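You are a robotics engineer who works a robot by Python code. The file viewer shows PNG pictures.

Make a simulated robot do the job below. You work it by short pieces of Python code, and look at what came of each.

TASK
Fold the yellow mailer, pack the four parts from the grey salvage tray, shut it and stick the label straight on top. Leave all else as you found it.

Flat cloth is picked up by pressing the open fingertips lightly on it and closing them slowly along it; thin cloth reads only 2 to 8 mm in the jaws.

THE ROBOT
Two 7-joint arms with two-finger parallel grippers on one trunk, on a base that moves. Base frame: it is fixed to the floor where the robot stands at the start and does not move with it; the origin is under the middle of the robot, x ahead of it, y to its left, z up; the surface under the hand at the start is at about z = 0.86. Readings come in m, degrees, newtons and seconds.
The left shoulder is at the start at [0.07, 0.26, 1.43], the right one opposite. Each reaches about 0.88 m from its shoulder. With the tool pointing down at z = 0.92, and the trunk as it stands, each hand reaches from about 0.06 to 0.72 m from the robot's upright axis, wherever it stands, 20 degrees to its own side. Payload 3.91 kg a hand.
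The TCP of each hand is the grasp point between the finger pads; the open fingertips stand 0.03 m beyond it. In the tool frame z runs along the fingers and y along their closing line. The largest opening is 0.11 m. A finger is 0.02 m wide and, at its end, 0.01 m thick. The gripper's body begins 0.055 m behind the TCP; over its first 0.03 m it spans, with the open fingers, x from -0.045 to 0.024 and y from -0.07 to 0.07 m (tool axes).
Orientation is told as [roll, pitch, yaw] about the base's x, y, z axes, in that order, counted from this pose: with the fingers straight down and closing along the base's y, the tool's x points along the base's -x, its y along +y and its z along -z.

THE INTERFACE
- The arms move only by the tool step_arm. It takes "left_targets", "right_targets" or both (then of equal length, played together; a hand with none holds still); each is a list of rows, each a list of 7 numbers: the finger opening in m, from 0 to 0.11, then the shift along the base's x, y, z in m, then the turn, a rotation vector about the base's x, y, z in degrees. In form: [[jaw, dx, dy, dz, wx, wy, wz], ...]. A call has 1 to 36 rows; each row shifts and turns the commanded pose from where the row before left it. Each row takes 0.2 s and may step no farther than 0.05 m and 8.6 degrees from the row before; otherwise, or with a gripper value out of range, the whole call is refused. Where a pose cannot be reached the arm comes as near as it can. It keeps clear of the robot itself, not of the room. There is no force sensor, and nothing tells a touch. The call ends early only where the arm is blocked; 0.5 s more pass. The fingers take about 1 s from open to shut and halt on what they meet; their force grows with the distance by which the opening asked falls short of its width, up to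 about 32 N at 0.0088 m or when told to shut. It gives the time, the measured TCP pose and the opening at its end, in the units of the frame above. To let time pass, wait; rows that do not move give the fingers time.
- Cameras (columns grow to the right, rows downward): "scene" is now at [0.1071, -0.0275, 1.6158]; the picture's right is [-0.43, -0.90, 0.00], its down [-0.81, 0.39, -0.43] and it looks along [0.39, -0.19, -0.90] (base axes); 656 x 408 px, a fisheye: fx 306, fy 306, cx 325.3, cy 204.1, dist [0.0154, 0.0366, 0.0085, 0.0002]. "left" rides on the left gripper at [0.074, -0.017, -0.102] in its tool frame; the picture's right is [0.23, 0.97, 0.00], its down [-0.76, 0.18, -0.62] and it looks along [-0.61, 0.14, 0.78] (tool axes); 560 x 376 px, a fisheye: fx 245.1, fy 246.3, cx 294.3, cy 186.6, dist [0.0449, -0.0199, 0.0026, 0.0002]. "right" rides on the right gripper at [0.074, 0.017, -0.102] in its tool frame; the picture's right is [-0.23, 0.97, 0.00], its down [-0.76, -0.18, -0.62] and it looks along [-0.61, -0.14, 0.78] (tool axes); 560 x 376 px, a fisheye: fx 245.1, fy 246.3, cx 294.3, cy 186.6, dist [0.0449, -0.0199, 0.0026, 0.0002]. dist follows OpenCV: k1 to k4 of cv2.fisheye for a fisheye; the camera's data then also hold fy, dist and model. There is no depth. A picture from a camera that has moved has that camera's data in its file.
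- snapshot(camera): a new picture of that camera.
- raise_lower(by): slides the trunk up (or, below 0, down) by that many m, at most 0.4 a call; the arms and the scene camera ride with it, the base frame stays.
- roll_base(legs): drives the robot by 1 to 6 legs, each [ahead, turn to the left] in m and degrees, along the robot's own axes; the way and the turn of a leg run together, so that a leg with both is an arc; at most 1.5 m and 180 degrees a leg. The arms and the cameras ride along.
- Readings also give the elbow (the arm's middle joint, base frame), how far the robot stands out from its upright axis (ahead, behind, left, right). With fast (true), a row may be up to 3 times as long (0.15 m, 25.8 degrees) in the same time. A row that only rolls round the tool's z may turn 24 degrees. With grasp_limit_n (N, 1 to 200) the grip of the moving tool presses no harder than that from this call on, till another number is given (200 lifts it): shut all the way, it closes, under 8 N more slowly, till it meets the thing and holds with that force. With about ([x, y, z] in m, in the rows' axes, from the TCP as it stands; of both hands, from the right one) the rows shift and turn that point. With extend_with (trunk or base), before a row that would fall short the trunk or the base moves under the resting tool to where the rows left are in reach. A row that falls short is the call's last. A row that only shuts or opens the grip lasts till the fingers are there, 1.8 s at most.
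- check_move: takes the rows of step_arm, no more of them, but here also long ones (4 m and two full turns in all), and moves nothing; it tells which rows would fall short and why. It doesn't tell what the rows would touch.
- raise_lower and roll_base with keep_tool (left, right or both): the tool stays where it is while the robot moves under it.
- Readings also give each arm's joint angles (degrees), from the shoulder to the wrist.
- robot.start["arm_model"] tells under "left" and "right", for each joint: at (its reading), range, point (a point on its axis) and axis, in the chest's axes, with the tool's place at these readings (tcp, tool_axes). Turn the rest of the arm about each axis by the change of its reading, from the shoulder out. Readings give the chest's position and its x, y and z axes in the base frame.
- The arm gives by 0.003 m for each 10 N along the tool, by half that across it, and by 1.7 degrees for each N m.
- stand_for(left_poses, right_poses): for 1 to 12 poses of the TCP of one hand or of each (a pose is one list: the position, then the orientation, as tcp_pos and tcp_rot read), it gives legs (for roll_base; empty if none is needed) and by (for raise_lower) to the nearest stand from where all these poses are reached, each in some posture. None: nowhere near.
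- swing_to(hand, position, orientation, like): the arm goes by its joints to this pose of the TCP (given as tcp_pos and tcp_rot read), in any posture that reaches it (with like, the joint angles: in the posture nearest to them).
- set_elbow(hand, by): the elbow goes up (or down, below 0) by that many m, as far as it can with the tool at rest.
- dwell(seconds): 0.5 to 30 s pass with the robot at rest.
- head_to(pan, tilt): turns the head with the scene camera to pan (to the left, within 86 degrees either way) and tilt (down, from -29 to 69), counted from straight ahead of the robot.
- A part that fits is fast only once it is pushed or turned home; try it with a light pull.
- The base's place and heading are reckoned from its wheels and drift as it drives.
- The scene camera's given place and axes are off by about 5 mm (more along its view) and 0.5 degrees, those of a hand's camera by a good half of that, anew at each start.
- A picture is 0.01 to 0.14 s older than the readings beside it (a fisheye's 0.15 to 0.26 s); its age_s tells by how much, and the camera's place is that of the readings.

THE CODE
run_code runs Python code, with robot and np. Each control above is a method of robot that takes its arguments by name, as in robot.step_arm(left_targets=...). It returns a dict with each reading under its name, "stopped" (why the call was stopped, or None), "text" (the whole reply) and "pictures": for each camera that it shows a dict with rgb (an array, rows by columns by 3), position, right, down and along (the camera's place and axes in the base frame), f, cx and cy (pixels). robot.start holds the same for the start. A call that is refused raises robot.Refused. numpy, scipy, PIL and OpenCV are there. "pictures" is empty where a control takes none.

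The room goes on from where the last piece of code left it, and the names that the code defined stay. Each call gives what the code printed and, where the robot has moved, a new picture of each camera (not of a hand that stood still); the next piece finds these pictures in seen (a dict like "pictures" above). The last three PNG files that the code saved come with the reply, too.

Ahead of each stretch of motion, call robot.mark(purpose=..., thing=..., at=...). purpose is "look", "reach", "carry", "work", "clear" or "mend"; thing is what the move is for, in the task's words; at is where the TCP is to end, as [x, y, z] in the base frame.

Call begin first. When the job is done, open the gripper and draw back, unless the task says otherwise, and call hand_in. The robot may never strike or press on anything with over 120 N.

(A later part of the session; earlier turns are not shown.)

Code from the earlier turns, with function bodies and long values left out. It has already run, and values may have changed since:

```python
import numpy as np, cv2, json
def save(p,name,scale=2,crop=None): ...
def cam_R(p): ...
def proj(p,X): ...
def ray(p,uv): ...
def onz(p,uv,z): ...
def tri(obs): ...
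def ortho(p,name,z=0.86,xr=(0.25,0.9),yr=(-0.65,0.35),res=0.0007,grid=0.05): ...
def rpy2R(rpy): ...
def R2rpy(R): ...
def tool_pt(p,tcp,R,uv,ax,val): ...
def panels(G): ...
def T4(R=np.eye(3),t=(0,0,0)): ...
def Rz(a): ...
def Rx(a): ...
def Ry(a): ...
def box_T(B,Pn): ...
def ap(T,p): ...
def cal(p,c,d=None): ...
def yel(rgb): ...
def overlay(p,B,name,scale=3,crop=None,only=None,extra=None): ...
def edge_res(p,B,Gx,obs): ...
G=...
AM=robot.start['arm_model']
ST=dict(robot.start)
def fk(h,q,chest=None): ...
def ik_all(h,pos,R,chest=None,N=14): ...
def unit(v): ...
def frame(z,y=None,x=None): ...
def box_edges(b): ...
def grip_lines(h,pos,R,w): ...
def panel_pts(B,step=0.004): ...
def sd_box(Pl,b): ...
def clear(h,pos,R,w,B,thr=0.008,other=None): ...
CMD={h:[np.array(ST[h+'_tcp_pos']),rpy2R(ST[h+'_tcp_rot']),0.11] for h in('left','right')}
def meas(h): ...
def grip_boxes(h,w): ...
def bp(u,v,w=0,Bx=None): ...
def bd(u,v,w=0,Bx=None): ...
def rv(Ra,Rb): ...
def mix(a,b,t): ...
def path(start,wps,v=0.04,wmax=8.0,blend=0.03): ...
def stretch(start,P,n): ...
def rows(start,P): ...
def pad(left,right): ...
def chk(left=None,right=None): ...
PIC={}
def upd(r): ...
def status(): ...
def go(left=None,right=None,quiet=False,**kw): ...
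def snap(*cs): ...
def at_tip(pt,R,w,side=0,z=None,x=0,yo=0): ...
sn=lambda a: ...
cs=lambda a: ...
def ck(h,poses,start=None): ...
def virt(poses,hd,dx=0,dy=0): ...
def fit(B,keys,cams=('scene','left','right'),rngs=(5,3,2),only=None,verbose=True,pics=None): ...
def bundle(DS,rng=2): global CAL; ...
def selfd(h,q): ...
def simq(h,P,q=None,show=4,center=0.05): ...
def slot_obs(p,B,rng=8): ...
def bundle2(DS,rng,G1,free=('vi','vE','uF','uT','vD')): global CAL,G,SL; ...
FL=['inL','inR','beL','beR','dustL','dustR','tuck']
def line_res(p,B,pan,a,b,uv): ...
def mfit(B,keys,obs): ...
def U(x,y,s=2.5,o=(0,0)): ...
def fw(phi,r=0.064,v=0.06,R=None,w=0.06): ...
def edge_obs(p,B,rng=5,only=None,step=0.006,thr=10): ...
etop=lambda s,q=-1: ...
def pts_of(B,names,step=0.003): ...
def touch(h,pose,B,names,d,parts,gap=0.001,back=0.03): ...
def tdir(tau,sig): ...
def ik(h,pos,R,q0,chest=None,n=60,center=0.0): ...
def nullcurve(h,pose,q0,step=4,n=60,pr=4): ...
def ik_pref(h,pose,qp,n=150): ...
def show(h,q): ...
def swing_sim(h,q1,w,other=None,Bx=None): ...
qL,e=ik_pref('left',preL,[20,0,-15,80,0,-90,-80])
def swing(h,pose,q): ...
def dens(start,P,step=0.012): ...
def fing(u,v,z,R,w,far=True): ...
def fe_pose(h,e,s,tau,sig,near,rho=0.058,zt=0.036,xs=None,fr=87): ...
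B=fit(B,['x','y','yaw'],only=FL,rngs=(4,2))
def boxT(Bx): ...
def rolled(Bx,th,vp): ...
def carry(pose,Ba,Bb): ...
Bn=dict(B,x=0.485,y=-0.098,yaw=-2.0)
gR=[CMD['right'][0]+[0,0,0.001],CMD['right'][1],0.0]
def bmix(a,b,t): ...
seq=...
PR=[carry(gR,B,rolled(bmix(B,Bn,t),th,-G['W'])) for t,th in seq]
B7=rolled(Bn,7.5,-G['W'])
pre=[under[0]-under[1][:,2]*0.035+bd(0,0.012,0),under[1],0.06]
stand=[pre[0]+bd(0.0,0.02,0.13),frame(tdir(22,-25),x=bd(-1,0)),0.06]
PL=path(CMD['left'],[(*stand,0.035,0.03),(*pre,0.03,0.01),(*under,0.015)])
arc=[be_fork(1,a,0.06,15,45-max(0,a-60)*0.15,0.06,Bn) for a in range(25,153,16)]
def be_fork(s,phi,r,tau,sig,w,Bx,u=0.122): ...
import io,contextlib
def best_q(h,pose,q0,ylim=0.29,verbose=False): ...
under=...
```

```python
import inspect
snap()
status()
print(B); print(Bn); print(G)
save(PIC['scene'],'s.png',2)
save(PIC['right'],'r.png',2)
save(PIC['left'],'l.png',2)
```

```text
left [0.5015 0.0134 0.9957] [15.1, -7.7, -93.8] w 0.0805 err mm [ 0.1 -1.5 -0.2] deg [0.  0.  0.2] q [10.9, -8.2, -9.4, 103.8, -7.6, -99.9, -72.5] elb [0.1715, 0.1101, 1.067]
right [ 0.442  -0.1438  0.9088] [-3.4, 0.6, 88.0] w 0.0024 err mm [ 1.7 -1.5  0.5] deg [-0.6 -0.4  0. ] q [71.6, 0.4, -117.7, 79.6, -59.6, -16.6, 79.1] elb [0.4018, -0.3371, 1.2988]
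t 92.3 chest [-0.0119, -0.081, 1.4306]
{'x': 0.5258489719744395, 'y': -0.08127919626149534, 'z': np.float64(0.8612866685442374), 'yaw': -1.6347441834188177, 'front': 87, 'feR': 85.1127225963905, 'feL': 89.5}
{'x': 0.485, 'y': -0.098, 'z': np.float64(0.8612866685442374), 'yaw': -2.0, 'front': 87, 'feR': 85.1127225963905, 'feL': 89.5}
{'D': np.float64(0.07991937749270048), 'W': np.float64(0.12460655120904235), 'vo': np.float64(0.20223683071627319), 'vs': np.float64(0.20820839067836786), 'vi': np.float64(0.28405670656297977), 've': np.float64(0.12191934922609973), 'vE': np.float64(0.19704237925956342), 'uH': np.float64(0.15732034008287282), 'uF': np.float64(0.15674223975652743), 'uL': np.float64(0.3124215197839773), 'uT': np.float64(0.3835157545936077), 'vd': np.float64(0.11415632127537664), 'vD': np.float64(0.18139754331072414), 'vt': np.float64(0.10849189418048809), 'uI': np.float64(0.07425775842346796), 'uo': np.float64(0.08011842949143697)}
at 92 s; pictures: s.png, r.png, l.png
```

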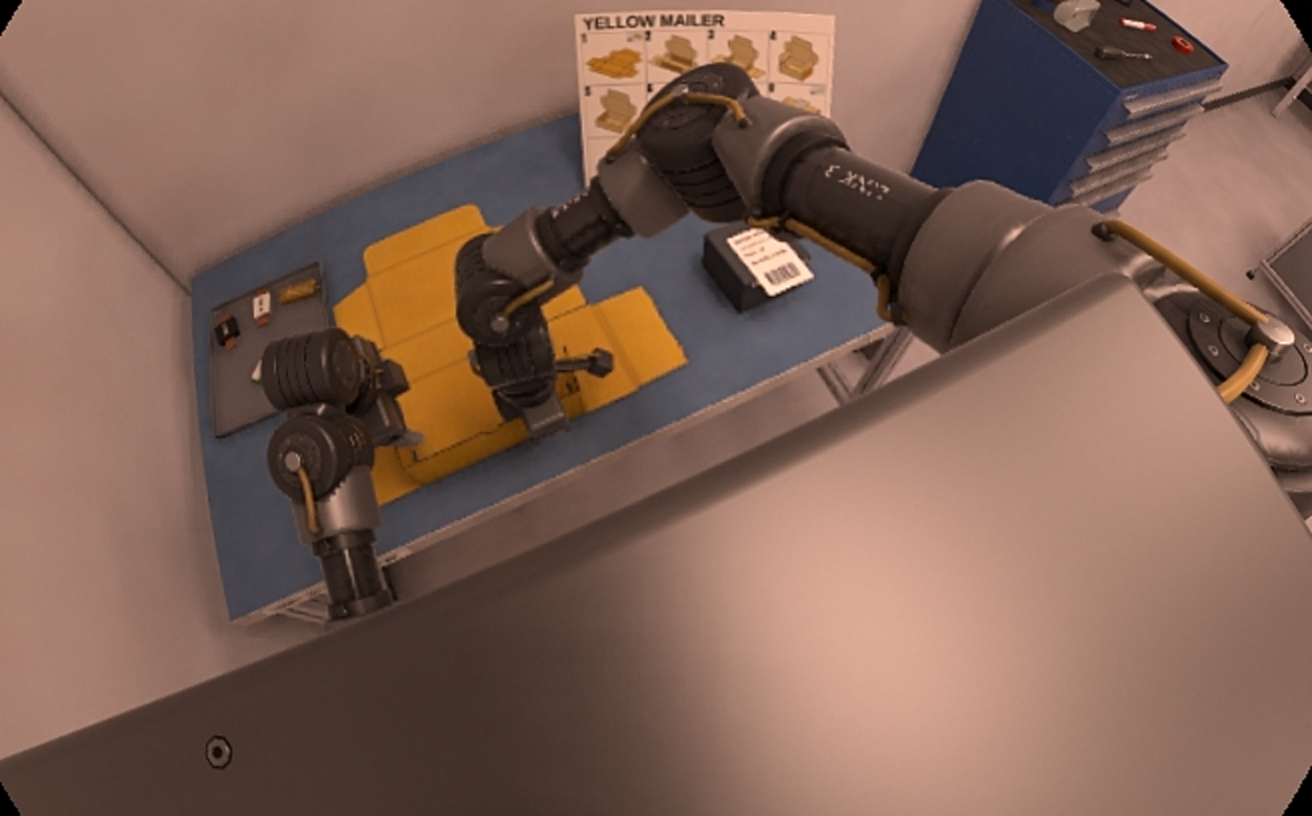

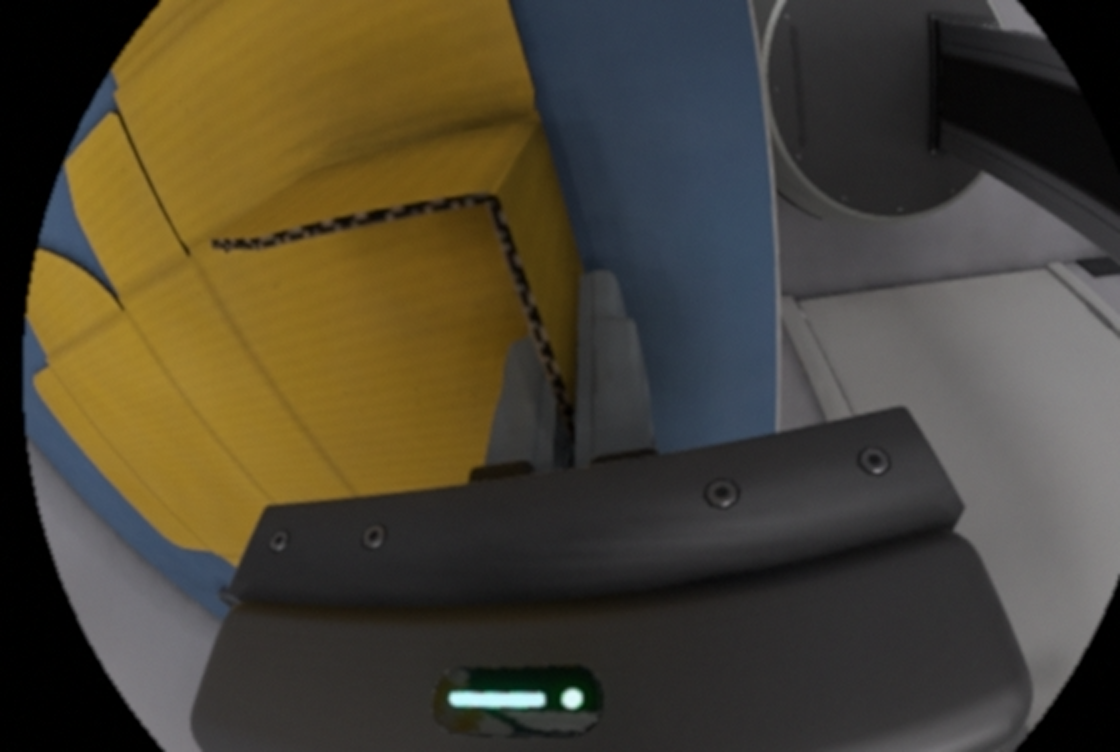

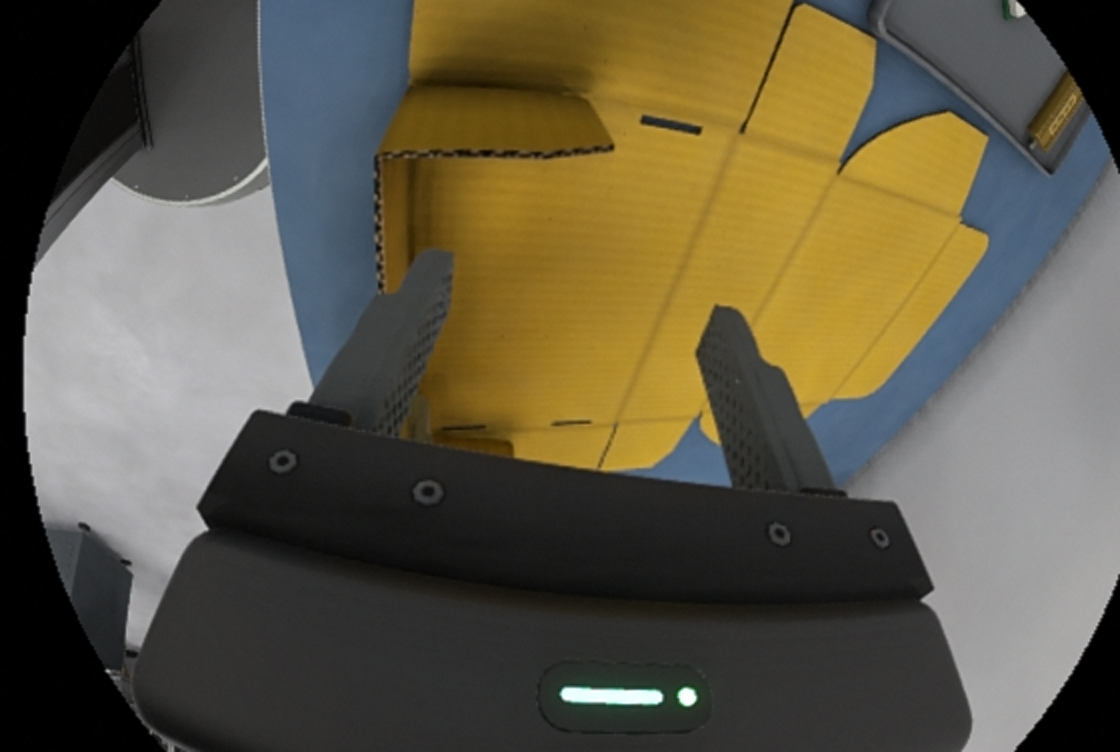

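```python
import dis
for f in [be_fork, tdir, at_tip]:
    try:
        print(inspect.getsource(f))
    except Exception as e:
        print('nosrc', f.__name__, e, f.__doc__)
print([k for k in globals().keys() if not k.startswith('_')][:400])
Pn=panels(G)
for k,v in Pn.items(): print(k, v if not isinstance(v,dict) else {a:(np.round(b,4).tolist() if isinstance(b,(np.ndarray,list,tuple)) else b) for a,b in v.items()})
```

```text
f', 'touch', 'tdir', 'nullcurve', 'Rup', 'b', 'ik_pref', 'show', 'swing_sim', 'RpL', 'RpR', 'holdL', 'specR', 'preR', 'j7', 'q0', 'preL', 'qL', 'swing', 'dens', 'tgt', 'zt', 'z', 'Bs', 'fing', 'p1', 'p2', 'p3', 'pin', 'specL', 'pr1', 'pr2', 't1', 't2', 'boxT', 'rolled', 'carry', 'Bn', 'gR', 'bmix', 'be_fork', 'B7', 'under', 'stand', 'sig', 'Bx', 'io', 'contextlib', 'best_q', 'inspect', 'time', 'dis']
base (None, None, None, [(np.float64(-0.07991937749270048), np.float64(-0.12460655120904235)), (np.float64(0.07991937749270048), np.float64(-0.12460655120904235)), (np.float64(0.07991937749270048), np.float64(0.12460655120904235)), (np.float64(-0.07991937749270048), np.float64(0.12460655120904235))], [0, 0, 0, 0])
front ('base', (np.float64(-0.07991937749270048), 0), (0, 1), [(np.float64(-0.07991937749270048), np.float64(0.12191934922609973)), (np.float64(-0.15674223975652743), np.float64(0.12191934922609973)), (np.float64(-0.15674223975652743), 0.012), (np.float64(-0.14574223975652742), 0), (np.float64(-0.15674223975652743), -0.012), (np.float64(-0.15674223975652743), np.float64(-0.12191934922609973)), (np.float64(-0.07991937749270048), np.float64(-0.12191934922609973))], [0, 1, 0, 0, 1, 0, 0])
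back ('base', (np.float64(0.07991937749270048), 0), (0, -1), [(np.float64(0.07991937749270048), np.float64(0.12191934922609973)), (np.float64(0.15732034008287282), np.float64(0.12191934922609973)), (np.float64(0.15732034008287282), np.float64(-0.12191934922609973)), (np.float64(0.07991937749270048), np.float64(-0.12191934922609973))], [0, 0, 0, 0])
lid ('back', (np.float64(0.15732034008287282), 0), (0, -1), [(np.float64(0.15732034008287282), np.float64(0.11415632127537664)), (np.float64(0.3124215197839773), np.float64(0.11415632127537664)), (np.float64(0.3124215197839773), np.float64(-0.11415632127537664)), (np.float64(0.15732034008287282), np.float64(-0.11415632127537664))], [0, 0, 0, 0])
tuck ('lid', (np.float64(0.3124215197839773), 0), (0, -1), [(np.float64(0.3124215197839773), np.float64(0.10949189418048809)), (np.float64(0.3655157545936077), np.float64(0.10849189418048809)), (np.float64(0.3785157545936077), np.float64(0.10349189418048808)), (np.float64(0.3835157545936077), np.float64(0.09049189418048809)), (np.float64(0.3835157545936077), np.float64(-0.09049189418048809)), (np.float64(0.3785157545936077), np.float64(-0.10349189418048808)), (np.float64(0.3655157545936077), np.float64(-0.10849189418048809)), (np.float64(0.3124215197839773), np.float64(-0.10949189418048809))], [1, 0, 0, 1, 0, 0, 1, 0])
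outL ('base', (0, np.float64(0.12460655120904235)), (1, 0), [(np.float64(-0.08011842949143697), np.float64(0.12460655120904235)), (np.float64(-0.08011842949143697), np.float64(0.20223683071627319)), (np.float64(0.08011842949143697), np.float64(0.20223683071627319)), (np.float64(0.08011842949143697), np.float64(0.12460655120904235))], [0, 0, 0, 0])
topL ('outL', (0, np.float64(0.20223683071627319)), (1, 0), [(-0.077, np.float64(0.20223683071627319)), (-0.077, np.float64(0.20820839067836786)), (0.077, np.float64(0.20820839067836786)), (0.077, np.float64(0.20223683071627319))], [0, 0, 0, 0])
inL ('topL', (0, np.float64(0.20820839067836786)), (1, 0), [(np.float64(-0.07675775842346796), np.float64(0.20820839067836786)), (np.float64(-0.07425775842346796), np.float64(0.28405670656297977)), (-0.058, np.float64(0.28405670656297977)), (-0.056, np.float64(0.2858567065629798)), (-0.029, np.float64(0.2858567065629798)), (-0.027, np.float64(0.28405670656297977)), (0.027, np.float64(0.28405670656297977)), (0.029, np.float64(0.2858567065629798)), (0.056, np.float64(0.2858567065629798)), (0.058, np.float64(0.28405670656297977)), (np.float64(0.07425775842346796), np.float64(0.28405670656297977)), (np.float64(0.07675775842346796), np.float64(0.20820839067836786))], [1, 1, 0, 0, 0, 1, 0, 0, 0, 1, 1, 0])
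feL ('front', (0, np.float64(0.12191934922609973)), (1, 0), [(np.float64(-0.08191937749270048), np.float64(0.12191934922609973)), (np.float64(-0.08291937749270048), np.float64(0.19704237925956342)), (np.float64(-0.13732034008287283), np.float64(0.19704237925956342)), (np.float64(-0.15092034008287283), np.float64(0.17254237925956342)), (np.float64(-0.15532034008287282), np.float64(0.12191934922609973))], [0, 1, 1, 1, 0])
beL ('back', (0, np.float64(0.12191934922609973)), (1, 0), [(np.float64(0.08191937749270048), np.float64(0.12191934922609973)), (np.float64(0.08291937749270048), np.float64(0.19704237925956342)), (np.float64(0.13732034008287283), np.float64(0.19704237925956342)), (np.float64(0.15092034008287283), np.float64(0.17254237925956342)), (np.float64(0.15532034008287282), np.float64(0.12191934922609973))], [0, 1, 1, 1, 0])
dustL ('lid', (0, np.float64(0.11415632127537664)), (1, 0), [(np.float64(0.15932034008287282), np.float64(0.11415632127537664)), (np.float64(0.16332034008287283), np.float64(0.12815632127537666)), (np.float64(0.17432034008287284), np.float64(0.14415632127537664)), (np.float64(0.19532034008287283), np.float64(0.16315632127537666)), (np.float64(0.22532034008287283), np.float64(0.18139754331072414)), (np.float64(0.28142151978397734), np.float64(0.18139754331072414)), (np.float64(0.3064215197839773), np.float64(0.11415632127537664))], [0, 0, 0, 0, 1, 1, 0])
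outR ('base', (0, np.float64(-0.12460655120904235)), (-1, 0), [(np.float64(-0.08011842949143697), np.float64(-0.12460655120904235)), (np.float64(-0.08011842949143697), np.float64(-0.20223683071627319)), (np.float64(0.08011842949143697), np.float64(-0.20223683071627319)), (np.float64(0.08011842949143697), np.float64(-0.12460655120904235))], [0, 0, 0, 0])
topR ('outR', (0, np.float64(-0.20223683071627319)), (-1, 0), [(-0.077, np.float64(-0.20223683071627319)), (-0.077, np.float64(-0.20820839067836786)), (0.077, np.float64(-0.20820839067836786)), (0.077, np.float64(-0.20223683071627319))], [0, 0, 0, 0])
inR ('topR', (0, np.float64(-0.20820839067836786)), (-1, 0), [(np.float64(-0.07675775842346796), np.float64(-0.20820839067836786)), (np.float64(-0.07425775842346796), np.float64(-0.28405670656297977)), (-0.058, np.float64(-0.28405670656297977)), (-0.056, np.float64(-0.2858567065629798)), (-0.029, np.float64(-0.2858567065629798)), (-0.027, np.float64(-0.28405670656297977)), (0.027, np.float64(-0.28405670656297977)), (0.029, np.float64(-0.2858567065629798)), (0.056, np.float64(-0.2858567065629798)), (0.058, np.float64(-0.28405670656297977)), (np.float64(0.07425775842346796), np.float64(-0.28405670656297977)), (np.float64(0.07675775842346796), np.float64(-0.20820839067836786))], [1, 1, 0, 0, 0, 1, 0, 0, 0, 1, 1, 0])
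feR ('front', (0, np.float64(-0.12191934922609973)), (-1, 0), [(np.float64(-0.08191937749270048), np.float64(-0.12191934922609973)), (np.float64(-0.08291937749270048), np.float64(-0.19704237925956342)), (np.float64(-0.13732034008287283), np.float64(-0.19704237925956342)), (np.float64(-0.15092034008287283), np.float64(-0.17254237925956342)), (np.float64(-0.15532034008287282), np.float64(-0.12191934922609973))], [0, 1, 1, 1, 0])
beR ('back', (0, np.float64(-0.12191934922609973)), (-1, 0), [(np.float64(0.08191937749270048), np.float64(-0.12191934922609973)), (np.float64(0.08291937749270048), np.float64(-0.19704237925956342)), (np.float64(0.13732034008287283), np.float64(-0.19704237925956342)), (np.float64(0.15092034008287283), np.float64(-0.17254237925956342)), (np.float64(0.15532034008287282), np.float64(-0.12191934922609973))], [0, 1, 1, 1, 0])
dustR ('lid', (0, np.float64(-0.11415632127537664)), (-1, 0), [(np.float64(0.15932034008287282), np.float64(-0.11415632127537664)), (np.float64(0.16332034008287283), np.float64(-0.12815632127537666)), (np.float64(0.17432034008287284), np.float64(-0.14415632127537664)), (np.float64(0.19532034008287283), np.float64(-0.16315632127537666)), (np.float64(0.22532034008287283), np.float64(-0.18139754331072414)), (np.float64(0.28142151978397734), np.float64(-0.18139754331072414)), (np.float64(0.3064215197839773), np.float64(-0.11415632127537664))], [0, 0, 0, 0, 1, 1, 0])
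at 92 s; pictures: none, as the robot has not moved
```

```python
np.set_printoptions(precision=4, suppress=True, linewidth=160)
for t,s_ in [(0,0),(20,0),(0,30),(20,36)]:
    print('tdir',t,s_,tdir(t,s_))
print(at_tip(np.zeros(3),np.eye(3),0.05,side=1), at_tip(np.zeros(3),np.eye(3),0.05,side=0))
gl=grip_lines('left',np.zeros(3),np.eye(3),0.05)
print(type(gl), list(gl.keys()) if isinstance(gl,dict) else len(gl))
if isinstance(gl,dict):
    for k,v in gl.items():
        v=np.array(v).reshape(-1,3); print(k, v.shape, v.min(0), v.max(0))
else:
    for v in gl: print(v if not isinstance(v,np.ndarray) else (v.shape,v.min(0),v.max(0)))
print(CMD)
print(gR)
print(len(PR), PR[0])
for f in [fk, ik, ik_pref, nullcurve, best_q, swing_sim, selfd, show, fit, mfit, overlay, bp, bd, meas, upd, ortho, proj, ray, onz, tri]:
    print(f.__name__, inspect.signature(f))
```

```text
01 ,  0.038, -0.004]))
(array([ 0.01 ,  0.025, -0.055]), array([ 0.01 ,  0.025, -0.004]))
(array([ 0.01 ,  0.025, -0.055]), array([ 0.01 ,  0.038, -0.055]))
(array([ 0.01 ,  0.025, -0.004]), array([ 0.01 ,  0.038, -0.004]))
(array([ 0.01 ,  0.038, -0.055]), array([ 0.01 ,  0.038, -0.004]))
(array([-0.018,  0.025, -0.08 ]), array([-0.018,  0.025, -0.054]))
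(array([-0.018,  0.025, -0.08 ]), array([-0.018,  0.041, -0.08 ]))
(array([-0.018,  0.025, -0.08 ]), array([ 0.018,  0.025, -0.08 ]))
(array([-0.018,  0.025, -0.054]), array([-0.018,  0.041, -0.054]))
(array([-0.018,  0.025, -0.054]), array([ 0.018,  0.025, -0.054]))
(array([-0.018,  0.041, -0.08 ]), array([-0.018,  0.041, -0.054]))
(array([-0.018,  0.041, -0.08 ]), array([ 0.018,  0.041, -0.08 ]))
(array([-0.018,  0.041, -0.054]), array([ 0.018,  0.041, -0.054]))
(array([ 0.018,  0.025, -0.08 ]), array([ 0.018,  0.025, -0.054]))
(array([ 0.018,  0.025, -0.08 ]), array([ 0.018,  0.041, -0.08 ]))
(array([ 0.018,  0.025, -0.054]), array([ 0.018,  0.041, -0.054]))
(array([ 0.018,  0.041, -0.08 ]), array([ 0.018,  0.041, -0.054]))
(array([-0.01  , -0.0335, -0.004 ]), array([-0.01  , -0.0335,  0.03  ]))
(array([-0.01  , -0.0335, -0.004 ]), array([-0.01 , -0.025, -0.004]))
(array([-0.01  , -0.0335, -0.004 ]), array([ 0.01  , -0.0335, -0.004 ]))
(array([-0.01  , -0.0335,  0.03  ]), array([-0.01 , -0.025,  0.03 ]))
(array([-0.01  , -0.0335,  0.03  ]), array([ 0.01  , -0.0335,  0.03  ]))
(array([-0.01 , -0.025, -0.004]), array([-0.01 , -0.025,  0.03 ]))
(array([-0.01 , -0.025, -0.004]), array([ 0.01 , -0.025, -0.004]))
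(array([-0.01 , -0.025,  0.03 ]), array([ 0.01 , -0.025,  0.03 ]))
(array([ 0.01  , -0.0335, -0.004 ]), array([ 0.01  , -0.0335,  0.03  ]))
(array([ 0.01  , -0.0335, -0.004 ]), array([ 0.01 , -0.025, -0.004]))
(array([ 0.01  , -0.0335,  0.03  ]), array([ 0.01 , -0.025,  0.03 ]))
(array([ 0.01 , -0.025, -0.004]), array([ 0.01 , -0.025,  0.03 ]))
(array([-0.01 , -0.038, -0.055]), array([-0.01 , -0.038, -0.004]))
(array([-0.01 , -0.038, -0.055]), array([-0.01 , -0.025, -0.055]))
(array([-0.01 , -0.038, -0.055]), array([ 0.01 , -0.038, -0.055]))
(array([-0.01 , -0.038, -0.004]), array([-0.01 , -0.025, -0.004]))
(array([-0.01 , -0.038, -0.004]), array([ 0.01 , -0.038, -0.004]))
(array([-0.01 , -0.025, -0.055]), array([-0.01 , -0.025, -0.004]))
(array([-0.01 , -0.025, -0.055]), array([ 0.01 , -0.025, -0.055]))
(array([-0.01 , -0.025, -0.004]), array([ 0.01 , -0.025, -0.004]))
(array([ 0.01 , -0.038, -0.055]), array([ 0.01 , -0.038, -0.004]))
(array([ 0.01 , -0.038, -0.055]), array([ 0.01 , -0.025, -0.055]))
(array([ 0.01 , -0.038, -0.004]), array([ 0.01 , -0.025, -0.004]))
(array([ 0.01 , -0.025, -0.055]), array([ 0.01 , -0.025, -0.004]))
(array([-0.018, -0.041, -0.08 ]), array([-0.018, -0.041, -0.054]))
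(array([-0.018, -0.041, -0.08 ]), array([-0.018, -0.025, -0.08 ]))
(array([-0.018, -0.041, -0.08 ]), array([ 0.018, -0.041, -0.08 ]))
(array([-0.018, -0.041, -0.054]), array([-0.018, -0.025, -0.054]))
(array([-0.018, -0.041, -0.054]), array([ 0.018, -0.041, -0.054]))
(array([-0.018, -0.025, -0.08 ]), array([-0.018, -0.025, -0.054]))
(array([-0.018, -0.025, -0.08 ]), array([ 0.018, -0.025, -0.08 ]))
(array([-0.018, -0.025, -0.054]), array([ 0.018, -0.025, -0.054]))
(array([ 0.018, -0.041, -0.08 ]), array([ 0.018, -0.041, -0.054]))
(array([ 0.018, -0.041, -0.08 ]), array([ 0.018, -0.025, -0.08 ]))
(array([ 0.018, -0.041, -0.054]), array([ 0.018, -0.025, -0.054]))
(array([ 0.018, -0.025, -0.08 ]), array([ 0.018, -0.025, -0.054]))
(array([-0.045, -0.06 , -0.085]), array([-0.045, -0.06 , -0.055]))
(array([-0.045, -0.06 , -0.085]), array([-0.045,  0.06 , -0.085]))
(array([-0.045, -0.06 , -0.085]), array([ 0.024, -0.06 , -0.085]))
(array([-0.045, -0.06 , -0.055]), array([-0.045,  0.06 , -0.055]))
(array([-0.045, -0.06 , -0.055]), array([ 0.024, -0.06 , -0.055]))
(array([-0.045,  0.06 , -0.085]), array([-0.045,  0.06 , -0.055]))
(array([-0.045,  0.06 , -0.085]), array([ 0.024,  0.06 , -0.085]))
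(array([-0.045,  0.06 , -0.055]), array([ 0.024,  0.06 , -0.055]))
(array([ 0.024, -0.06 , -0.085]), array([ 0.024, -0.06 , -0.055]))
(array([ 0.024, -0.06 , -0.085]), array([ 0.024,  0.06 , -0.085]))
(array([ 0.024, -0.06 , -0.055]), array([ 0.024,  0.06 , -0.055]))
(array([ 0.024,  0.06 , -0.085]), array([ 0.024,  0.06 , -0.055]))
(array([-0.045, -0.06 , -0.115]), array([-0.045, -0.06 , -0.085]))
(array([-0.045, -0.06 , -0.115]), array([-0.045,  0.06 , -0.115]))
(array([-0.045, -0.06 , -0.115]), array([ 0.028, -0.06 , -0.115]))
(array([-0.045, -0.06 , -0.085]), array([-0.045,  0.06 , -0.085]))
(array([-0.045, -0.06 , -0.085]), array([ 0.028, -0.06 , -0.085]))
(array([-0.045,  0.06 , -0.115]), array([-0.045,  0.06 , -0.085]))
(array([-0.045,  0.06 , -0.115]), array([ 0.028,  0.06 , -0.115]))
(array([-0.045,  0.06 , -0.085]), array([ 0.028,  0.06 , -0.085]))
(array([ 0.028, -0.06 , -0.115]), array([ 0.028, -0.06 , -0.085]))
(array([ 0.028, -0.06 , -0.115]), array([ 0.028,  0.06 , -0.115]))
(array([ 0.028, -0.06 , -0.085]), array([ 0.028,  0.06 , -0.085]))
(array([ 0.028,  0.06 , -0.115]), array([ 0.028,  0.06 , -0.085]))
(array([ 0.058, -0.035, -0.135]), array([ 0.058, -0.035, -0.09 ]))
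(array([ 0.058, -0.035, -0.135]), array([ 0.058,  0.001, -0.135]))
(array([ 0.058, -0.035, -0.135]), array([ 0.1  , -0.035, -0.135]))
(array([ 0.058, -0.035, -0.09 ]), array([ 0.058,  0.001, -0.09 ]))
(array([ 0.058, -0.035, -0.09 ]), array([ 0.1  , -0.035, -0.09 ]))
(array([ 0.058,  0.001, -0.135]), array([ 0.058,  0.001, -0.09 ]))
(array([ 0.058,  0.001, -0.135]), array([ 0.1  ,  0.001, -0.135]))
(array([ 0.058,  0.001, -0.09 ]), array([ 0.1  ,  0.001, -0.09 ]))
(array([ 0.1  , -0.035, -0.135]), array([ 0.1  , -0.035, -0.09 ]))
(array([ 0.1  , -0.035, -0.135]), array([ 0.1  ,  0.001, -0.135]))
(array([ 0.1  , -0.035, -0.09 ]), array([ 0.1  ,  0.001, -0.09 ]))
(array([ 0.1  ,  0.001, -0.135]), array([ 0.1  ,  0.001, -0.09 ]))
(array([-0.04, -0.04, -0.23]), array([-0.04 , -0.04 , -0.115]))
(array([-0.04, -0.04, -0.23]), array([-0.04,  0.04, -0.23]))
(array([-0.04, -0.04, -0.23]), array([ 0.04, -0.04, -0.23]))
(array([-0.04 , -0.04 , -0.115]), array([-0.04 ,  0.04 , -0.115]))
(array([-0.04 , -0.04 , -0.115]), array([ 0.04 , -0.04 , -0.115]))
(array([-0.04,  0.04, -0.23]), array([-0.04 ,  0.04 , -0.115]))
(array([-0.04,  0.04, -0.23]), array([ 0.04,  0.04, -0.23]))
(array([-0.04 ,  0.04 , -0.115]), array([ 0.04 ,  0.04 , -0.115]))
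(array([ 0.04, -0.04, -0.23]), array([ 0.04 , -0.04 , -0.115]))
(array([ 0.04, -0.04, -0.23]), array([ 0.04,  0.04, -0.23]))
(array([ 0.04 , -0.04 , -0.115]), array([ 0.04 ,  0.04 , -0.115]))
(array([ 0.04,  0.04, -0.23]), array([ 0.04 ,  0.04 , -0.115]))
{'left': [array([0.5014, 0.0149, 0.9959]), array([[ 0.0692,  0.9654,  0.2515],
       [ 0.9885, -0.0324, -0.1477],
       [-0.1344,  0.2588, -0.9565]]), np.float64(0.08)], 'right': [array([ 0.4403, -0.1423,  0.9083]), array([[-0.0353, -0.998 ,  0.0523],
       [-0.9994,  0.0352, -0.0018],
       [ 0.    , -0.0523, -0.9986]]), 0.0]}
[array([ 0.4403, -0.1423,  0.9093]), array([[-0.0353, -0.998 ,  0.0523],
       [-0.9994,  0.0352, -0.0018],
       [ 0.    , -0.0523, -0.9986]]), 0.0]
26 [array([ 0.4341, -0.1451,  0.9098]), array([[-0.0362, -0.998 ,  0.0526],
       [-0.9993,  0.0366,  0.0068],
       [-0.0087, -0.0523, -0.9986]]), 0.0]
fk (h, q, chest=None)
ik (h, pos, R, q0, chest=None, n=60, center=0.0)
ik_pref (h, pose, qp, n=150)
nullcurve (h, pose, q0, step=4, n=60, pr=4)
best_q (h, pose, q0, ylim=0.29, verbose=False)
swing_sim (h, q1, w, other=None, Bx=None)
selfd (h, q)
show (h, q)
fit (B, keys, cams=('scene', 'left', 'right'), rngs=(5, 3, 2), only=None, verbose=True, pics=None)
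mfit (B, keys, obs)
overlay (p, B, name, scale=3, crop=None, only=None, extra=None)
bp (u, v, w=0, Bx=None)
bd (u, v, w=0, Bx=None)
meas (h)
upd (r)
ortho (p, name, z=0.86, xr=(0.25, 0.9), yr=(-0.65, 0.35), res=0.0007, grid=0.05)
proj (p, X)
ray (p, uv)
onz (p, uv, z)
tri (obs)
at 92 s; pictures: none, as the robot has not moved
```

```python
for t,s_ in [(0,0),(20,0),(0,30),(20,36)]:
    print('tdir',t,s_,tdir(t,s_))
print(at_tip(np.zeros(3),np.eye(3),0.05,side=1), at_tip(np.zeros(3),np.eye(3),0.05,side=0))
def tobox(p,Bx=None):
    Bx=B if Bx is None else Bx
    T=boxT(Bx); return np.linalg.inv(T)[:3,:3]@p+np.linalg.inv(T)[:3,3]
print(boxT(B))
for ph in [-15,0,45,90,150]:
    p=be_fork(1,ph,0.066,20,36,0.05,Bn,u=0.132)
    Rb=boxT(Bn)[:3,:3].T@p[1]
    print(ph,tobox(p[0],Bn),'x',Rb[:,0],'y',Rb[:,1],'z',Rb[:,2],p[2])
print(rolled(Bn,12,-G['W']))
print(bp(0,0,0),bd(1,0,0))
T=box_T(B,panels(G)); print(type(T), T['front'])
r=clear('left',*CMD['left'],B,thr=0.05); print(r)
print(best_q('left',be_fork(1,-15,0.066,20,36,0.05,rolled(Bn,12,-G['W']),u=0.132),np.array(ST['left']['q']) if 'q' in ST.get('left',{}) else np.array([35,18,-17,58,-68,-27,71.])))
print(type(ST), list(ST.keys()))
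```

```text
tdir 0 0 [ 0.  0. -1.]
tdir 20 0 [ 0.3419 -0.0098 -0.9397]
tdir 0 30 [ 0.0143  0.4998 -0.866 ]
tdir 20 36 [ 0.2934  0.5797 -0.7602]
[array([ 0.   , -0.025, -0.03 ]), array([[1., 0., 0.],
       [0., 1., 0.],
       [0., 0., 1.]]), 0.05] [array([ 0.  ,  0.  , -0.03]), array([[1., 0., 0.],
       [0., 1., 0.],
       [0., 0., 1.]]), 0.05]
[[ 0.9996  0.0285  0.      0.5258]
 [-0.0285  0.9996  0.     -0.0813]
 [ 0.      0.      1.      0.8613]
 [ 0.      0.      0.      1.    ]]
-15 [0.1187 0.1831 0.0195] x [-0.9397 -0.     -0.342 ] y [ 0.201   0.809  -0.5523] z [ 0.2767 -0.5878 -0.7602] 0.05
0 [0.1187 0.1853 0.0366] x [-0.9397 -0.     -0.342 ] y [ 0.201   0.809  -0.5523] z [ 0.2767 -0.5878 -0.7602] 0.05
45 [0.1187 0.166  0.0833] x [-0.9397 -0.     -0.342 ] y [ 0.201   0.809  -0.5523] z [ 0.2767 -0.5878 -0.7602] 0.05
90 [0.1187 0.1193 0.1026] x [-0.9397 -0.     -0.342 ] y [ 0.201   0.809  -0.5523] z [ 0.2767 -0.5878 -0.7602] 0.05
150 [0.1187 0.0622 0.0696] x [-0.9397 -0.     -0.342 ] y [ 0.201   0.809  -0.5523] z [ 0.2767 -0.5878 -0.7602] 0.05
{'x': np.float64(0.4849049703418787), 'y': np.float64(-0.10072129335935086), 'z': np.float64(0.8871938272930792), 'yaw': -2.0, 'front': 87, 'feR': 85.1127225963905, 'feL': 89.5, 'roll': 12}
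[ 0.5258 -0.0813  0.8613] [ 0.9996 -0.0285  0.    ]
<class 'dict'> [[ 0.0523  0.0285  0.9982  0.4501]
 [-0.0015  0.9996 -0.0285 -0.0791]
 [-0.9986  0.      0.0523  0.7815]
 [ 0.      0.      0.      1.    ]]
[('tip-', 'front', 23.6), ('fin-', 'front', 46.9), ('tip-', 'feL', 27.0)]
(np.float64(14.643964241527925), array([ 34.3134,  16.9423, -12.7304,  57.2965, -69.356 , -30.0242,  68.7814]))
<class 'dict'> ['stopped', 'text', 't', 'left_tcp_pos', 'left_tcp_rot', 'left_gripper_width', 'left_joint angles', 'left_elbow', 'right_tcp_pos', 'right_tcp_rot', 'right_gripper_width', 'right_joint angles', 'right_elbow', 'trunk travel left (down, up)', 'robot x, y, heading', 'stands out', 'chest position', 'chest axes', 'head pan, tilt', 'pictures', 'arm_model', 'taken', "left joints allow a turn about the tool's z of", "right joints allow a turn about the tool's z of", 'stopped in row 1 (left hand)']
at 92 s; pictures: none, as the robot has not moved
```

```python
Pn=panels(G); D=G['D']; W=G['W']; VE=G['ve']
am=robot.start['arm_model']
print([ (np.round(j['range'],0).tolist()) for j in (am['left']['joints'] if 'joints' in am['left'] else am['left'])] if True else '')
R0_=np.diag([-1.,1,-1])
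def rot(ax,deg):
    from scipy.spatial.transform import Rotation as Ro
    return Ro.from_euler(ax,deg,degrees=True).as_matrix()
def TR(tau=0,sig=0,psi=0): return rot('y',-tau)@rot('x',sig)@rot('z',psi)@R0_
def onp(Bx,name,p,R,w):
    T=box_T(Bx,Pn)[name]; return [T[:3,:3]@np.array(p,float)+T[:3,3],T[:3,:3]@R,w]
def Bw(Bx,**kw):
    b=dict(Bx); b.update(kw); return b
T=box_T(Bw(B,back=90,beL=90),Pn)
for nm,pt in [('back',(D+0.05,0,0)),('beL',(D+0.05,VE+0.05,0))]:
    print(nm,tobox(T[nm][:3,:3]@np.array(pt)+T[nm][:3,3]))
print(np.abs(onp(Bn,'base',(0,0,0),TR(20,-36),0)[1]-be_fork(1,0,0.066,20,36,0.05,Bn)[1]).max())
qL=np.array(ST['left_joint angles']); qR=np.array(ST['right_joint angles'])
r=simq('right',PR,show=8); print(r)
show('left',qL); print(selfd('left',qL))
```

```text
Traceback (most recent call last):
  File "code64", line 3, in <module>
    print([ (np.round(j['range'],0).tolist()) for j in (am['left']['joints'] if 'joints' in am['left'] else am['left'])] if True else '')
                      ~^^^^^^^^^
TypeError: string indices must be integers, not 'str'
at 92 s; pictures: none, as the robot has not moved
```

```python
print(am['left'].keys()); print(am['left'].get('range'), am['right'].get('range'))
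R0_=np.diag([-1.,1,-1])
from scipy.spatial.transform import Rotation as Ro
def rot(ax,deg): return Ro.from_euler(ax,deg,degrees=True).as_matrix()
def TR(tau=0,sig=0,psi=0): return rot('y',-tau)@rot('x',sig)@rot('z',psi)@R0_
def onp(Bx,name,p,R,w):
    T=box_T(Bx,Pn)[name]; return [T[:3,:3]@np.array(p,float)+T[:3,3],T[:3,:3]@R,w]
def Bw(Bx,**kw):
    b=dict(Bx); b.update(kw); return b
T=box_T(Bw(B,back=90,beL=90),Pn)
for nm,pt in [('back',(D+0.05,0,0)),('beL',(D+0.05,VE+0.05,0))]:
    print(nm,tobox(T[nm][:3,:3]@np.array(pt)+T[nm][:3,3]))
print(np.abs(onp(Bn,'base',(0,0,0),TR(20,-36),0)[1]-be_fork(1,0,0.066,20,36,0.05,Bn)[1]).max())
qL=np.array(ST['left_joint angles']); qR=np.array(ST['right_joint angles'])
r=simq('right',PR,show=8); print(r)
show('left',qL); print(selfd('left',qL))
```

```text
dict_keys(['at', 'range', 'point', 'axis', 'slides', 'tcp', 'tool_axes'])
[[-66.0, 170.0], [-23.0, 147.0], [-147.0, 147.0], [2.0, 144.0], [-84.0, 84.0], [-115.0, 115.0], [-172.0, 172.0]] [[-66.0, 170.0], [-23.0, 147.0], [-147.0, 147.0], [2.0, 144.0], [-84.0, 84.0], [-115.0, 115.0], [-172.0, 172.0]]
back [0.0799 0.     0.05  ]
beL [0.0299 0.1219 0.05  ]
3.3306690738754696e-16
right 0 [  70    3 -115   81  -61  -19   78] e 0.0 0.0 self 0.099 elb [ 0.4  -0.35  1.29]
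right 8 [  60   31 -102  102  -37  -18   54] e 0.0 0.0 self 0.093 elb [ 0.32 -0.53  1.25]
right 16 [  60   31 -102  102  -37  -18   54] e 0.0 0.0 self 0.093 elb [ 0.32 -0.53  1.25]
right 24 [  64   16 -105   96  -58  -27   72] e 0.0 0.0 self 0.093 elb [ 0.37 -0.44  1.26]
right 25 [  64   14 -105   94  -61  -28   74] e 0.0 0.0 self 0.094 elb [ 0.37 -0.42  1.26]
[  63.9395   13.7366 -105.3811   93.9748  -60.8308  -27.7377   74.3043]
left [  11   -8   -9  104   -8 -100  -72] self 0.011 elb [0.169 0.111 1.069]
0.011005841538792006
at 92 s; pictures: none, as the robot has not moved
```

```python
import io, contextlib
def quiet(f,*a,**k):
    with contextlib.redirect_stdout(io.StringIO()): return f(*a,**k)
def elbow_of(h,q):
    r=fk(h,q); return r
r=fk('left',qL); print(type(r),len(r),[np.shape(x) for x in r])
r=ik('left',*CMD['left'][:2],qL); print(r)
def seqsim(h,q0,seq,thr=0.012,center=0.02,start=None):
    q=np.array(q0,float); prev=start
    for lab,pose,Bx in seq:
        P=[pose] if prev is None else dens(prev,[pose],0.012)
        if prev is not None:
            ang=np.degrees(Ro.from_matrix(pose[1]@prev[1].T).magnitude()); n=max(len(P),int(ang/2)+1)
            P=[mix(prev,pose,(i+1)/n) for i in range(n)]
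        q=quiet(simq,h,P,q=q,show=1000,center=center)
        s=io.StringIO()
        with contextlib.redirect_stdout(s): q=simq(h,[pose],q=q,show=1,center=center)
        print(lab.ljust(12),s.getvalue().strip().split('\n')[-1][len(h)+3:],'tcp',np.round(pose[0],3),clear(h,*pose,Bx,thr=thr) if Bx is not None else '')
        prev=pose
    return q
Bn=Bw(B,x=0.48,y=-0.115,yaw=-2.0)
B7=rolled(Bn,7.5,-W)
def pinchE(Bx,s,a,b,tau,w,sig=0): return onp(Bx,'back',(D+a,s*VE,b),TR(tau,sig),w)
seqL=[('stand',be_fork(1,-5,0.12,20,36,0.05,B7,u=0.132),B7),('under',be_fork(1,-13,0.066,20,36,0.05,B7,u=0.132),B7)]
for ph in [0,45,90,120,150]: seqL.append(('f%d'%ph,be_fork(1,ph,0.066,20,36,0.05,Bn,u=0.128),Bw(Bn,beL=ph)))
seqL.append(('f90',be_fork(1,85,0.066,15,20,0.05,Bn,u=0.128),Bw(Bn,beL=85)))
for bk in [0,20,45]:
    Bx=Bw(Bn,back=bk,beL=90); seqL.append(('crank%d'%bk,pinchE(Bx,1,0.045,0.055,-10,0.003),Bx))
Bx=Bw(Bn,back=88,beL=90,beR=90,lid=-8)
seqL.append(('two',onp(Bx,'base',(0.0,VE,0.05),TR(20),0.003),Bx))
for q0 in [[35,18,-17,58,-68,-27,71],[38,0,42,39,-67,-70,26]]:
    q=quiet(ik_pref,'left',seqL[0][1],np.array(q0,float)); q=q if isinstance(q,np.ndarray) else q[0]
    print('start',q); seqsim('left',q,seqL)
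```

```text
<class 'tuple'> 4 [(3,), (3, 3), (7, 3), (7, 3)]
(array([ 11.0503,  -8.3943,  -9.036 , 103.6025,  -7.6451, -99.815 , -72.9363]), np.float64(4.152993110123867e-08), np.float64(1.5045172099132694e-05))
start [ 34.73    21.6283 -15.9938  54.648  -68.7547 -23.5753  67.4362]
stand        [ 35  22 -17  55 -68 -23  68] e 0.0 0.0 self 0.094 elb [0.31 0.3  1.16] tcp [0.607 0.118 0.935] []
under        [ 35  18 -22  56 -63 -24  70] e 0.0 0.0 self 0.094 elb [0.31 0.27 1.15] tcp [0.605 0.064 0.924] [('tip+', 'beL', 0.9)]
f0           [ 34  18 -23  51 -60 -21  66] e 0.0 0.0 self 0.094 elb [0.31 0.27 1.15] tcp [0.601 0.066 0.898] [('tip+', 'beL', -4.1), ('tip+', 'TABLE', -6.8)]
f45          [ 34  18 -23  62 -65 -26  76] e 0.0 0.0 self 0.095 elb [0.3  0.27 1.15] tcp [0.6   0.047 0.945] [('tip+', 'beL', -2.7)]
f90          [ 35  15 -26  67 -64 -30  82] e 0.0 0.0 self 0.096 elb [0.31 0.25 1.15] tcp [0.599 0.    0.964] [('tip+', 'beL', 0.1)]
f120         [ 36  12 -29  65 -60 -31  81] e 0.0 0.0 self 0.095 elb [0.31 0.23 1.14] tcp [ 0.598 -0.033  0.955] [('tip+', 'beL', -0.5)]
f150         [ 36   9 -31  59 -55 -29  77] e 0.0 0.0 self 0.094 elb [0.31 0.21 1.14] tcp [ 0.597 -0.057  0.931] [('tip+', 'beL', -2.5)]
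f90          [ 41  12 -33  65 -68 -46  95] e 0.0 0.0 self 0.08 elb [0.34 0.22 1.17] tcp [ 0.602 -0.005  0.963] [('tip+', 'beL', -0.0)]
crank0       [ 55  -8 -11  15 -31 -78  43] e 0.0 0.0 self 0.04 elb [0.39 0.1  1.24] tcp [0.609 0.002 0.916] [('tip+', 'beL', 1.5), ('fin+', 'beL', 1.5), ('tip-', 'beL', 1.5), ('fin-', 'beL', 1.5)]
crank20      [ 35   0 -19  61 -56 -80  74] e 0.0 0.0 self 0.038 elb [0.31 0.15 1.14] tcp [0.588 0.003 0.928] [('tip+', 'beL', 1.5), ('fin+', 'beL', 1.5), ('tip-', 'beL', 1.5), ('fin-', 'beL', 1.5)]
crank45      [ 32  20 -61  88 -20 -69  82] e 0.0 0.0 self 0.053 elb [0.29 0.27 1.13] tcp [0.557 0.004 0.932] [('tip+', 'beL', 1.5), ('fin+', 'beL', 1.5), ('tip-', 'beL', 1.5), ('fin-', 'beL', 1.5)]
two          [ 17   9 -31  92 -47 -82  79] e 0.0 0.0 self 0.036 elb [0.21 0.21 1.08] tcp [0.484 0.007 0.911] [('tip+', 'feL', 0.8), ('fin+', 'feL', 0.8), ('tip-', 'feL', 2.2), ('fin-', 'feL', 2.1), ('tip+', 'beL', 1.5), ('fin+', 'beL', 1.5), ('tip-', 'beL', 1.5), ('fin-', 'beL', 1.5)]
start [ 34.014   -1.175   44.0502  51.8736 -73.878  -73.2706  29.9625]
stand        [ 34  -2  45  52 -73 -74  29] e 0.0 0.0 self 0.034 elb [0.3  0.17 1.13] tcp [0.607 0.118 0.935] []
under        [ 31  -6  39  55 -64 -71  26] e 0.0 0.0 self 0.036 elb [0.29 0.14 1.12] tcp [0.605 0.064 0.924] [('tip+', 'beL', 0.9)]
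f0           [ 30  -4  35  51 -59 -66  22] e 0.0 0.0 self 0.041 elb [0.28 0.15 1.12] tcp [0.601 0.066 0.898] [('tip+', 'beL', -4.1), ('tip+', 'TABLE', -6.8)]
f45          [ 31  -9  39  60 -71 -75  33] e 0.0 0.0 self 0.036 elb [0.29 0.12 1.12] tcp [0.6   0.047 0.945] [('tip+', 'beL', -2.7)]
f90          [ 31 -14  36  65 -69 -76  36] e 0.0 0.0 self 0.037 elb [0.28 0.09 1.12] tcp [0.599 0.    0.964] [('tip+', 'beL', 0.1)]
f120         [ 29 -13  26  64 -62 -70  37] e 0.0 0.0 self 0.043 elb [0.27 0.09 1.12] tcp [ 0.598 -0.033  0.955] [('tip+', 'beL', -0.5)]
f150         [ 28 -11  16  59 -54 -62  36] e 0.0 0.0 self 0.051 elb [0.27 0.1  1.11] tcp [ 0.597 -0.057  0.931] [('tip+', 'beL', -2.5)]
f90          [ 30  -7   9  68 -60 -78  53] e 0.0 0.0 self 0.042 elb [0.28 0.12 1.12] tcp [ 0.602 -0.005  0.963] [('tip+', 'beL', -0.0)]
crank0       [ 53  -8  -9  18 -30 -80  42] e 0.0 0.0 self 0.036 elb [0.39 0.1  1.23] tcp [0.609 0.002 0.916] [('tip+', 'beL', 1.5), ('fin+', 'beL', 1.5), ('tip-', 'beL', 1.5), ('fin-', 'beL', 1.5)]
crank20      [ 33  -1 -17  62 -51 -82  68] e 0.0 0.0 self 0.034 elb [0.3  0.15 1.13] tcp [0.588 0.003 0.928] [('tip+', 'beL', 1.5), ('fin+', 'beL', 1.5), ('tip-', 'beL', 1.5), ('fin-', 'beL', 1.5)]
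crank45      [ 31  19 -59  89 -18 -70  78] e 0.0 0.0 self 0.052 elb [0.28 0.26 1.13] tcp [0.557 0.004 0.932] [('tip+', 'beL', 1.5), ('fin+', 'beL', 1.5), ('tip-', 'beL', 1.5), ('fin-', 'beL', 1.5)]
two          [ 16   9 -31  92 -42 -82  74] e 0.0 0.0 self 0.035 elb [0.2  0.21 1.08] tcp [0.484 0.007 0.911] [('tip+', 'feL', 0.8), ('fin+', 'feL', 0.8), ('tip-', 'feL', 2.2), ('fin-', 'feL', 2.1), ('tip+', 'beL', 1.5), ('fin+', 'beL', 1.5), ('tip-', 'beL', 1.5), ('fin-', 'beL', 1.5)]
at 92 s; pictures: none, as the robot has not moved
```

```python
gR=[CMD['right'][0]+np.array([0,0,0.001]),CMD['right'][1],0.0]
def forkE(Bx,s,phi,r,tau,sig,w,u=0.128):
    # pushing finger's pad-side tip corner on the arc of the back ear, in the back wall's frame
    R=TR(tau,-s*sig); pt=np.array([u,s*(VE+r*cs(phi)),r*sn(phi)])
    p=at_tip(pt,R,w,side=s)
    return onp(Bx,'back',p[0],R,w)
print(np.abs(forkE(Bn,1,45,0.066,20,36,0.05,0.132)[0]-be_fork(1,45,0.066,20,36,0.05,Bn,u=0.132)[0]))
seqR=[('roll',carry(gR,B,B7),None),('flat',carry(gR,B,Bn),None)]
g=carry(gR,B,Bn); seqR.append(('up',[g[0]+[0.0,-0.01,0.08],g[1],0.04],Bn))
B20=Bw(Bn,back=25,beL=90,lid=-20)
seqR.append(('stand',forkE(B20,-1,10,0.125,0,36,0.05),B20))
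seqR.append(('under',forkE(B20,-1,-9,0.066,0,36,0.05),B20))
for ph in [45,90,120,150]: seqR.append(('f%d'%ph,forkE(B20,-1,ph,0.066,0,36,0.05,0.125),Bw(B20,beR=ph)))
seqR.append(('f85',forkE(B20,-1,85,0.066,-5,20,0.05,0.125),Bw(B20,beR=85)))
for bk in [42,65,88]:
    Bx=Bw(Bn,back=bk,beL=90,beR=90,lid=-10); seqR.append(('crank%d'%bk,pinchE(Bx,-1,0.064,0.036,-53,0.003),Bx))
q=seqsim('right',qR,seqR,start=gR)
```

```text
[0. 0. 0.]
roll         [  67   15 -111   97  -57  -27   76] e 0.0 0.0 self 0.095 elb [ 0.38 -0.43  1.27] tcp [ 0.394 -0.182  0.917] 
flat         [  66    9 -111   92  -65  -27   81] e 0.0 0.0 self 0.097 elb [ 0.38 -0.39  1.27] tcp [ 0.394 -0.175  0.909] 
up           [  78   10 -113  105  -69  -21   94] e 0.0 0.0 self 0.102 elb [ 0.41 -0.4   1.34] tcp [ 0.394 -0.185  0.989] []
stand        [ 54  41 -87  71 -27   9 102] e 0.0 0.0 self 0.1 elb [ 0.28 -0.58  1.25] tcp [ 0.569 -0.361  0.937] []
under        [ 53  32 -87  64 -26   7 102] e 0.0 0.0 self 0.101 elb [ 0.3  -0.53  1.23] tcp [ 0.585 -0.303  0.908] [('tip-', 'beR', -2.0), ('tip-', 'TABLE', 3.5)]
f45          [ 54  38 -85  81 -28  -3 108] e 0.0 0.0 self 0.104 elb [ 0.29 -0.57  1.25] tcp [ 0.559 -0.284  0.958] [('tip-', 'beR', -1.4)]
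f90          [ 55  35 -85  86 -30  -9 112] e 0.0 0.0 self 0.106 elb [ 0.3  -0.55  1.25] tcp [ 0.552 -0.237  0.975] [('tip-', 'beR', 0.7)]
f120         [ 55  31 -85  84 -29 -11 113] e 0.0 0.0 self 0.106 elb [ 0.31 -0.53  1.24] tcp [ 0.557 -0.204  0.967] [('tip-', 'beR', 1.0)]
f150         [ 54  26 -86  77 -28 -10 111] e 0.0 0.0 self 0.106 elb [ 0.32 -0.5   1.22] tcp [ 0.568 -0.18   0.946] [('tip-', 'beR', -0.7)]
f85          [ 61  28 -86  86 -46 -24 126] e 0.0 0.0 self 0.101 elb [ 0.34 -0.51  1.26] tcp [ 0.556 -0.232  0.974] [('tip-', 'beR', 0.1)]
crank42      [  72  -11 -146   22  -54   45  141] e 0.0007 0.1 self 0.062 elb [ 0.39 -0.27  1.29] tcp [ 0.579 -0.24   0.931] [('tip+', 'back', 10.1), ('tip-', 'back', 10.1), ('tip+', 'beR', 1.5), ('fin+', 'beR', 1.5), ('tip-', 'beR', 1.5), ('fin-', 'beR', 1.5)]
crank65      [  68   14 -100   71  -61  -25  142] e 0.0 0.0 self 0.1 elb [ 0.39 -0.43  1.29] tcp [ 0.55  -0.239  0.935] [('tip+', 'back', 10.1), ('tip-', 'back', 10.1), ('tip+', 'beR', 1.5), ('fin+', 'beR', 1.5), ('tip-', 'beR', 1.5), ('fin-', 'beR', 1.5)]
crank88      [ 56  24 -97  91 -37 -59 129] e 0.0 0.0 self 0.064 elb [ 0.33 -0.48  1.23] tcp [ 0.522 -0.238  0.927] [('cam', 'front', 5.9), ('tip+', 'back', 10.1), ('tip-', 'back', 10.1), ('cam', 'feR', 7.2), ('tip+', 'beR', 1.5), ('fin+', 'beR', 1.5), ('tip-', 'beR', 1.5), ('fin-', 'beR', 1.5)]
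at 92 s; pictures: none, as the robot has not moved
```

```python
for a,b,t0 in [(0.045,0.06,-3),(0.055,0.062,-3),(0.035,0.065,-3)]:
    print(a,b,t0)
    sq=[]
    for bk in [0,25,48,55]:
        Bx=Bw(Bn,back=bk,beL=90); sq.append(('crank%d'%bk,pinchE(Bx,1,a,b,t0,0.003),Bx))
    q=np.array([41,12,-33,65,-68,-46,95.]); prev=forkE(Bn,1,85,0.066,15,20,0.05)
    for lab,pose,Bx in sq:
        q=quiet(seqsim,'left',q,[(lab,pose,None)],start=prev); prev=pose
        print(lab,np.round(q),round(selfd('left',q),3),[c for c in clear('left',*pose,Bx,thr=0.02) if c[1]!='beL'])
for a,b,t0 in [(0.066,0.034,-52),(0.066,0.034,-48)]:
    q=np.array([61,28,-86,86,-46,-24,126.]); prev=forkE(B20,-1,85,0.066,-5,20,0.05,0.125)
    for bk in [50,70,88]:
        Bx=Bw(Bn,back=bk,beL=90,beR=90,lid=-10); pose=pinchE(Bx,-1,a,b,t0,0.003)
        q=quiet(seqsim,'right',q,[('',pose,None)],start=prev); prev=pose
        print(bk,np.round(q),round(selfd('right',q),3),[c for c in clear('right',*pose,Bx,thr=0.02) if c[1]!='beR'])
```

```text
0.045 0.06 -3
crank0 [ 59.  -5. -34.  14. -59. -57.  77.] 0.067 []
crank25 [ 39.  12. -46.  73. -58. -67. 100.] 0.056 []
crank48 [ 47.  24. -94.  92.  -2. -68.  96.] 0.054 [('cam', 'front', 3.4), ('cam', 'feL', -0.9)]
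crank55 [  54.   22. -115.   92.   20.  -71.   95.] 0.051 [('cam', 'front', -17.0), ('cam', 'feL', -1.0)]
0.055 0.062 -3
crank0 [ 58.  -5. -28.  12. -51. -62.  67.] 0.061 []
crank25 [ 38.  10. -42.  73. -57. -69.  95.] 0.053 []
crank48 [ 46.  24. -90.  92.  -2. -69.  93.] 0.053 [('cam', 'front', 13.3), ('cam', 'feL', 0.9)]
crank55 [  54.   22. -112.   93.   20.  -71.   92.] 0.051 [('cam', 'front', -7.9), ('cam', 'feL', -1.0)]
0.035 0.065 -3
crank0 [ 58.  -3. -39.  20. -67. -55.  87.] 0.071 []
crank25 [ 38.  13. -47.  76. -61. -67. 105.] 0.055 []
crank48 [ 49.  24. -98.  93.  -1. -69.  99.] 0.053 [('cam', 'front', -6.8), ('cam', 'feL', -1.0)]
crank55 [  55.   21. -119.   92.   21.  -72.   98.] 0.049 [('cam', 'front', -16.8), ('body', 'feL', 16.1), ('cam', 'feL', -1.0)]
50 [ 68.   3. -95.  39. -71.  -8. 125.] 0.105 [('tip+', 'back', 7.7), ('tip-', 'back', 7.8)]
70 [ 62.  18. -91.  77. -61. -38. 138.] 0.089 [('tip+', 'back', 7.7), ('tip-', 'back', 7.8)]
88 [ 54.  24. -94.  92. -35. -61. 125.] 0.062 [('cam', 'front', 4.7), ('tip+', 'back', 7.7), ('tip-', 'back', 7.8), ('cam', 'feR', 6.1)]
50 [ 67.   7. -91.  48. -69. -15. 128.] 0.107 [('tip+', 'back', 6.7), ('tip-', 'back', 6.7)]
70 [ 59.  19. -88.  80. -58. -44. 136.] 0.083 [('tip+', 'back', 6.7), ('tip-', 'back', 6.7)]
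88 [  55.   25. -101.   93.  -24.  -63.  121.] 0.059 [('cam', 'front', -2.3), ('tip+', 'back', 6.7), ('tip-', 'back', 6.7), ('cam', 'feR', -1.0)]
at 92 s; pictures: none, as the robot has not moved
```

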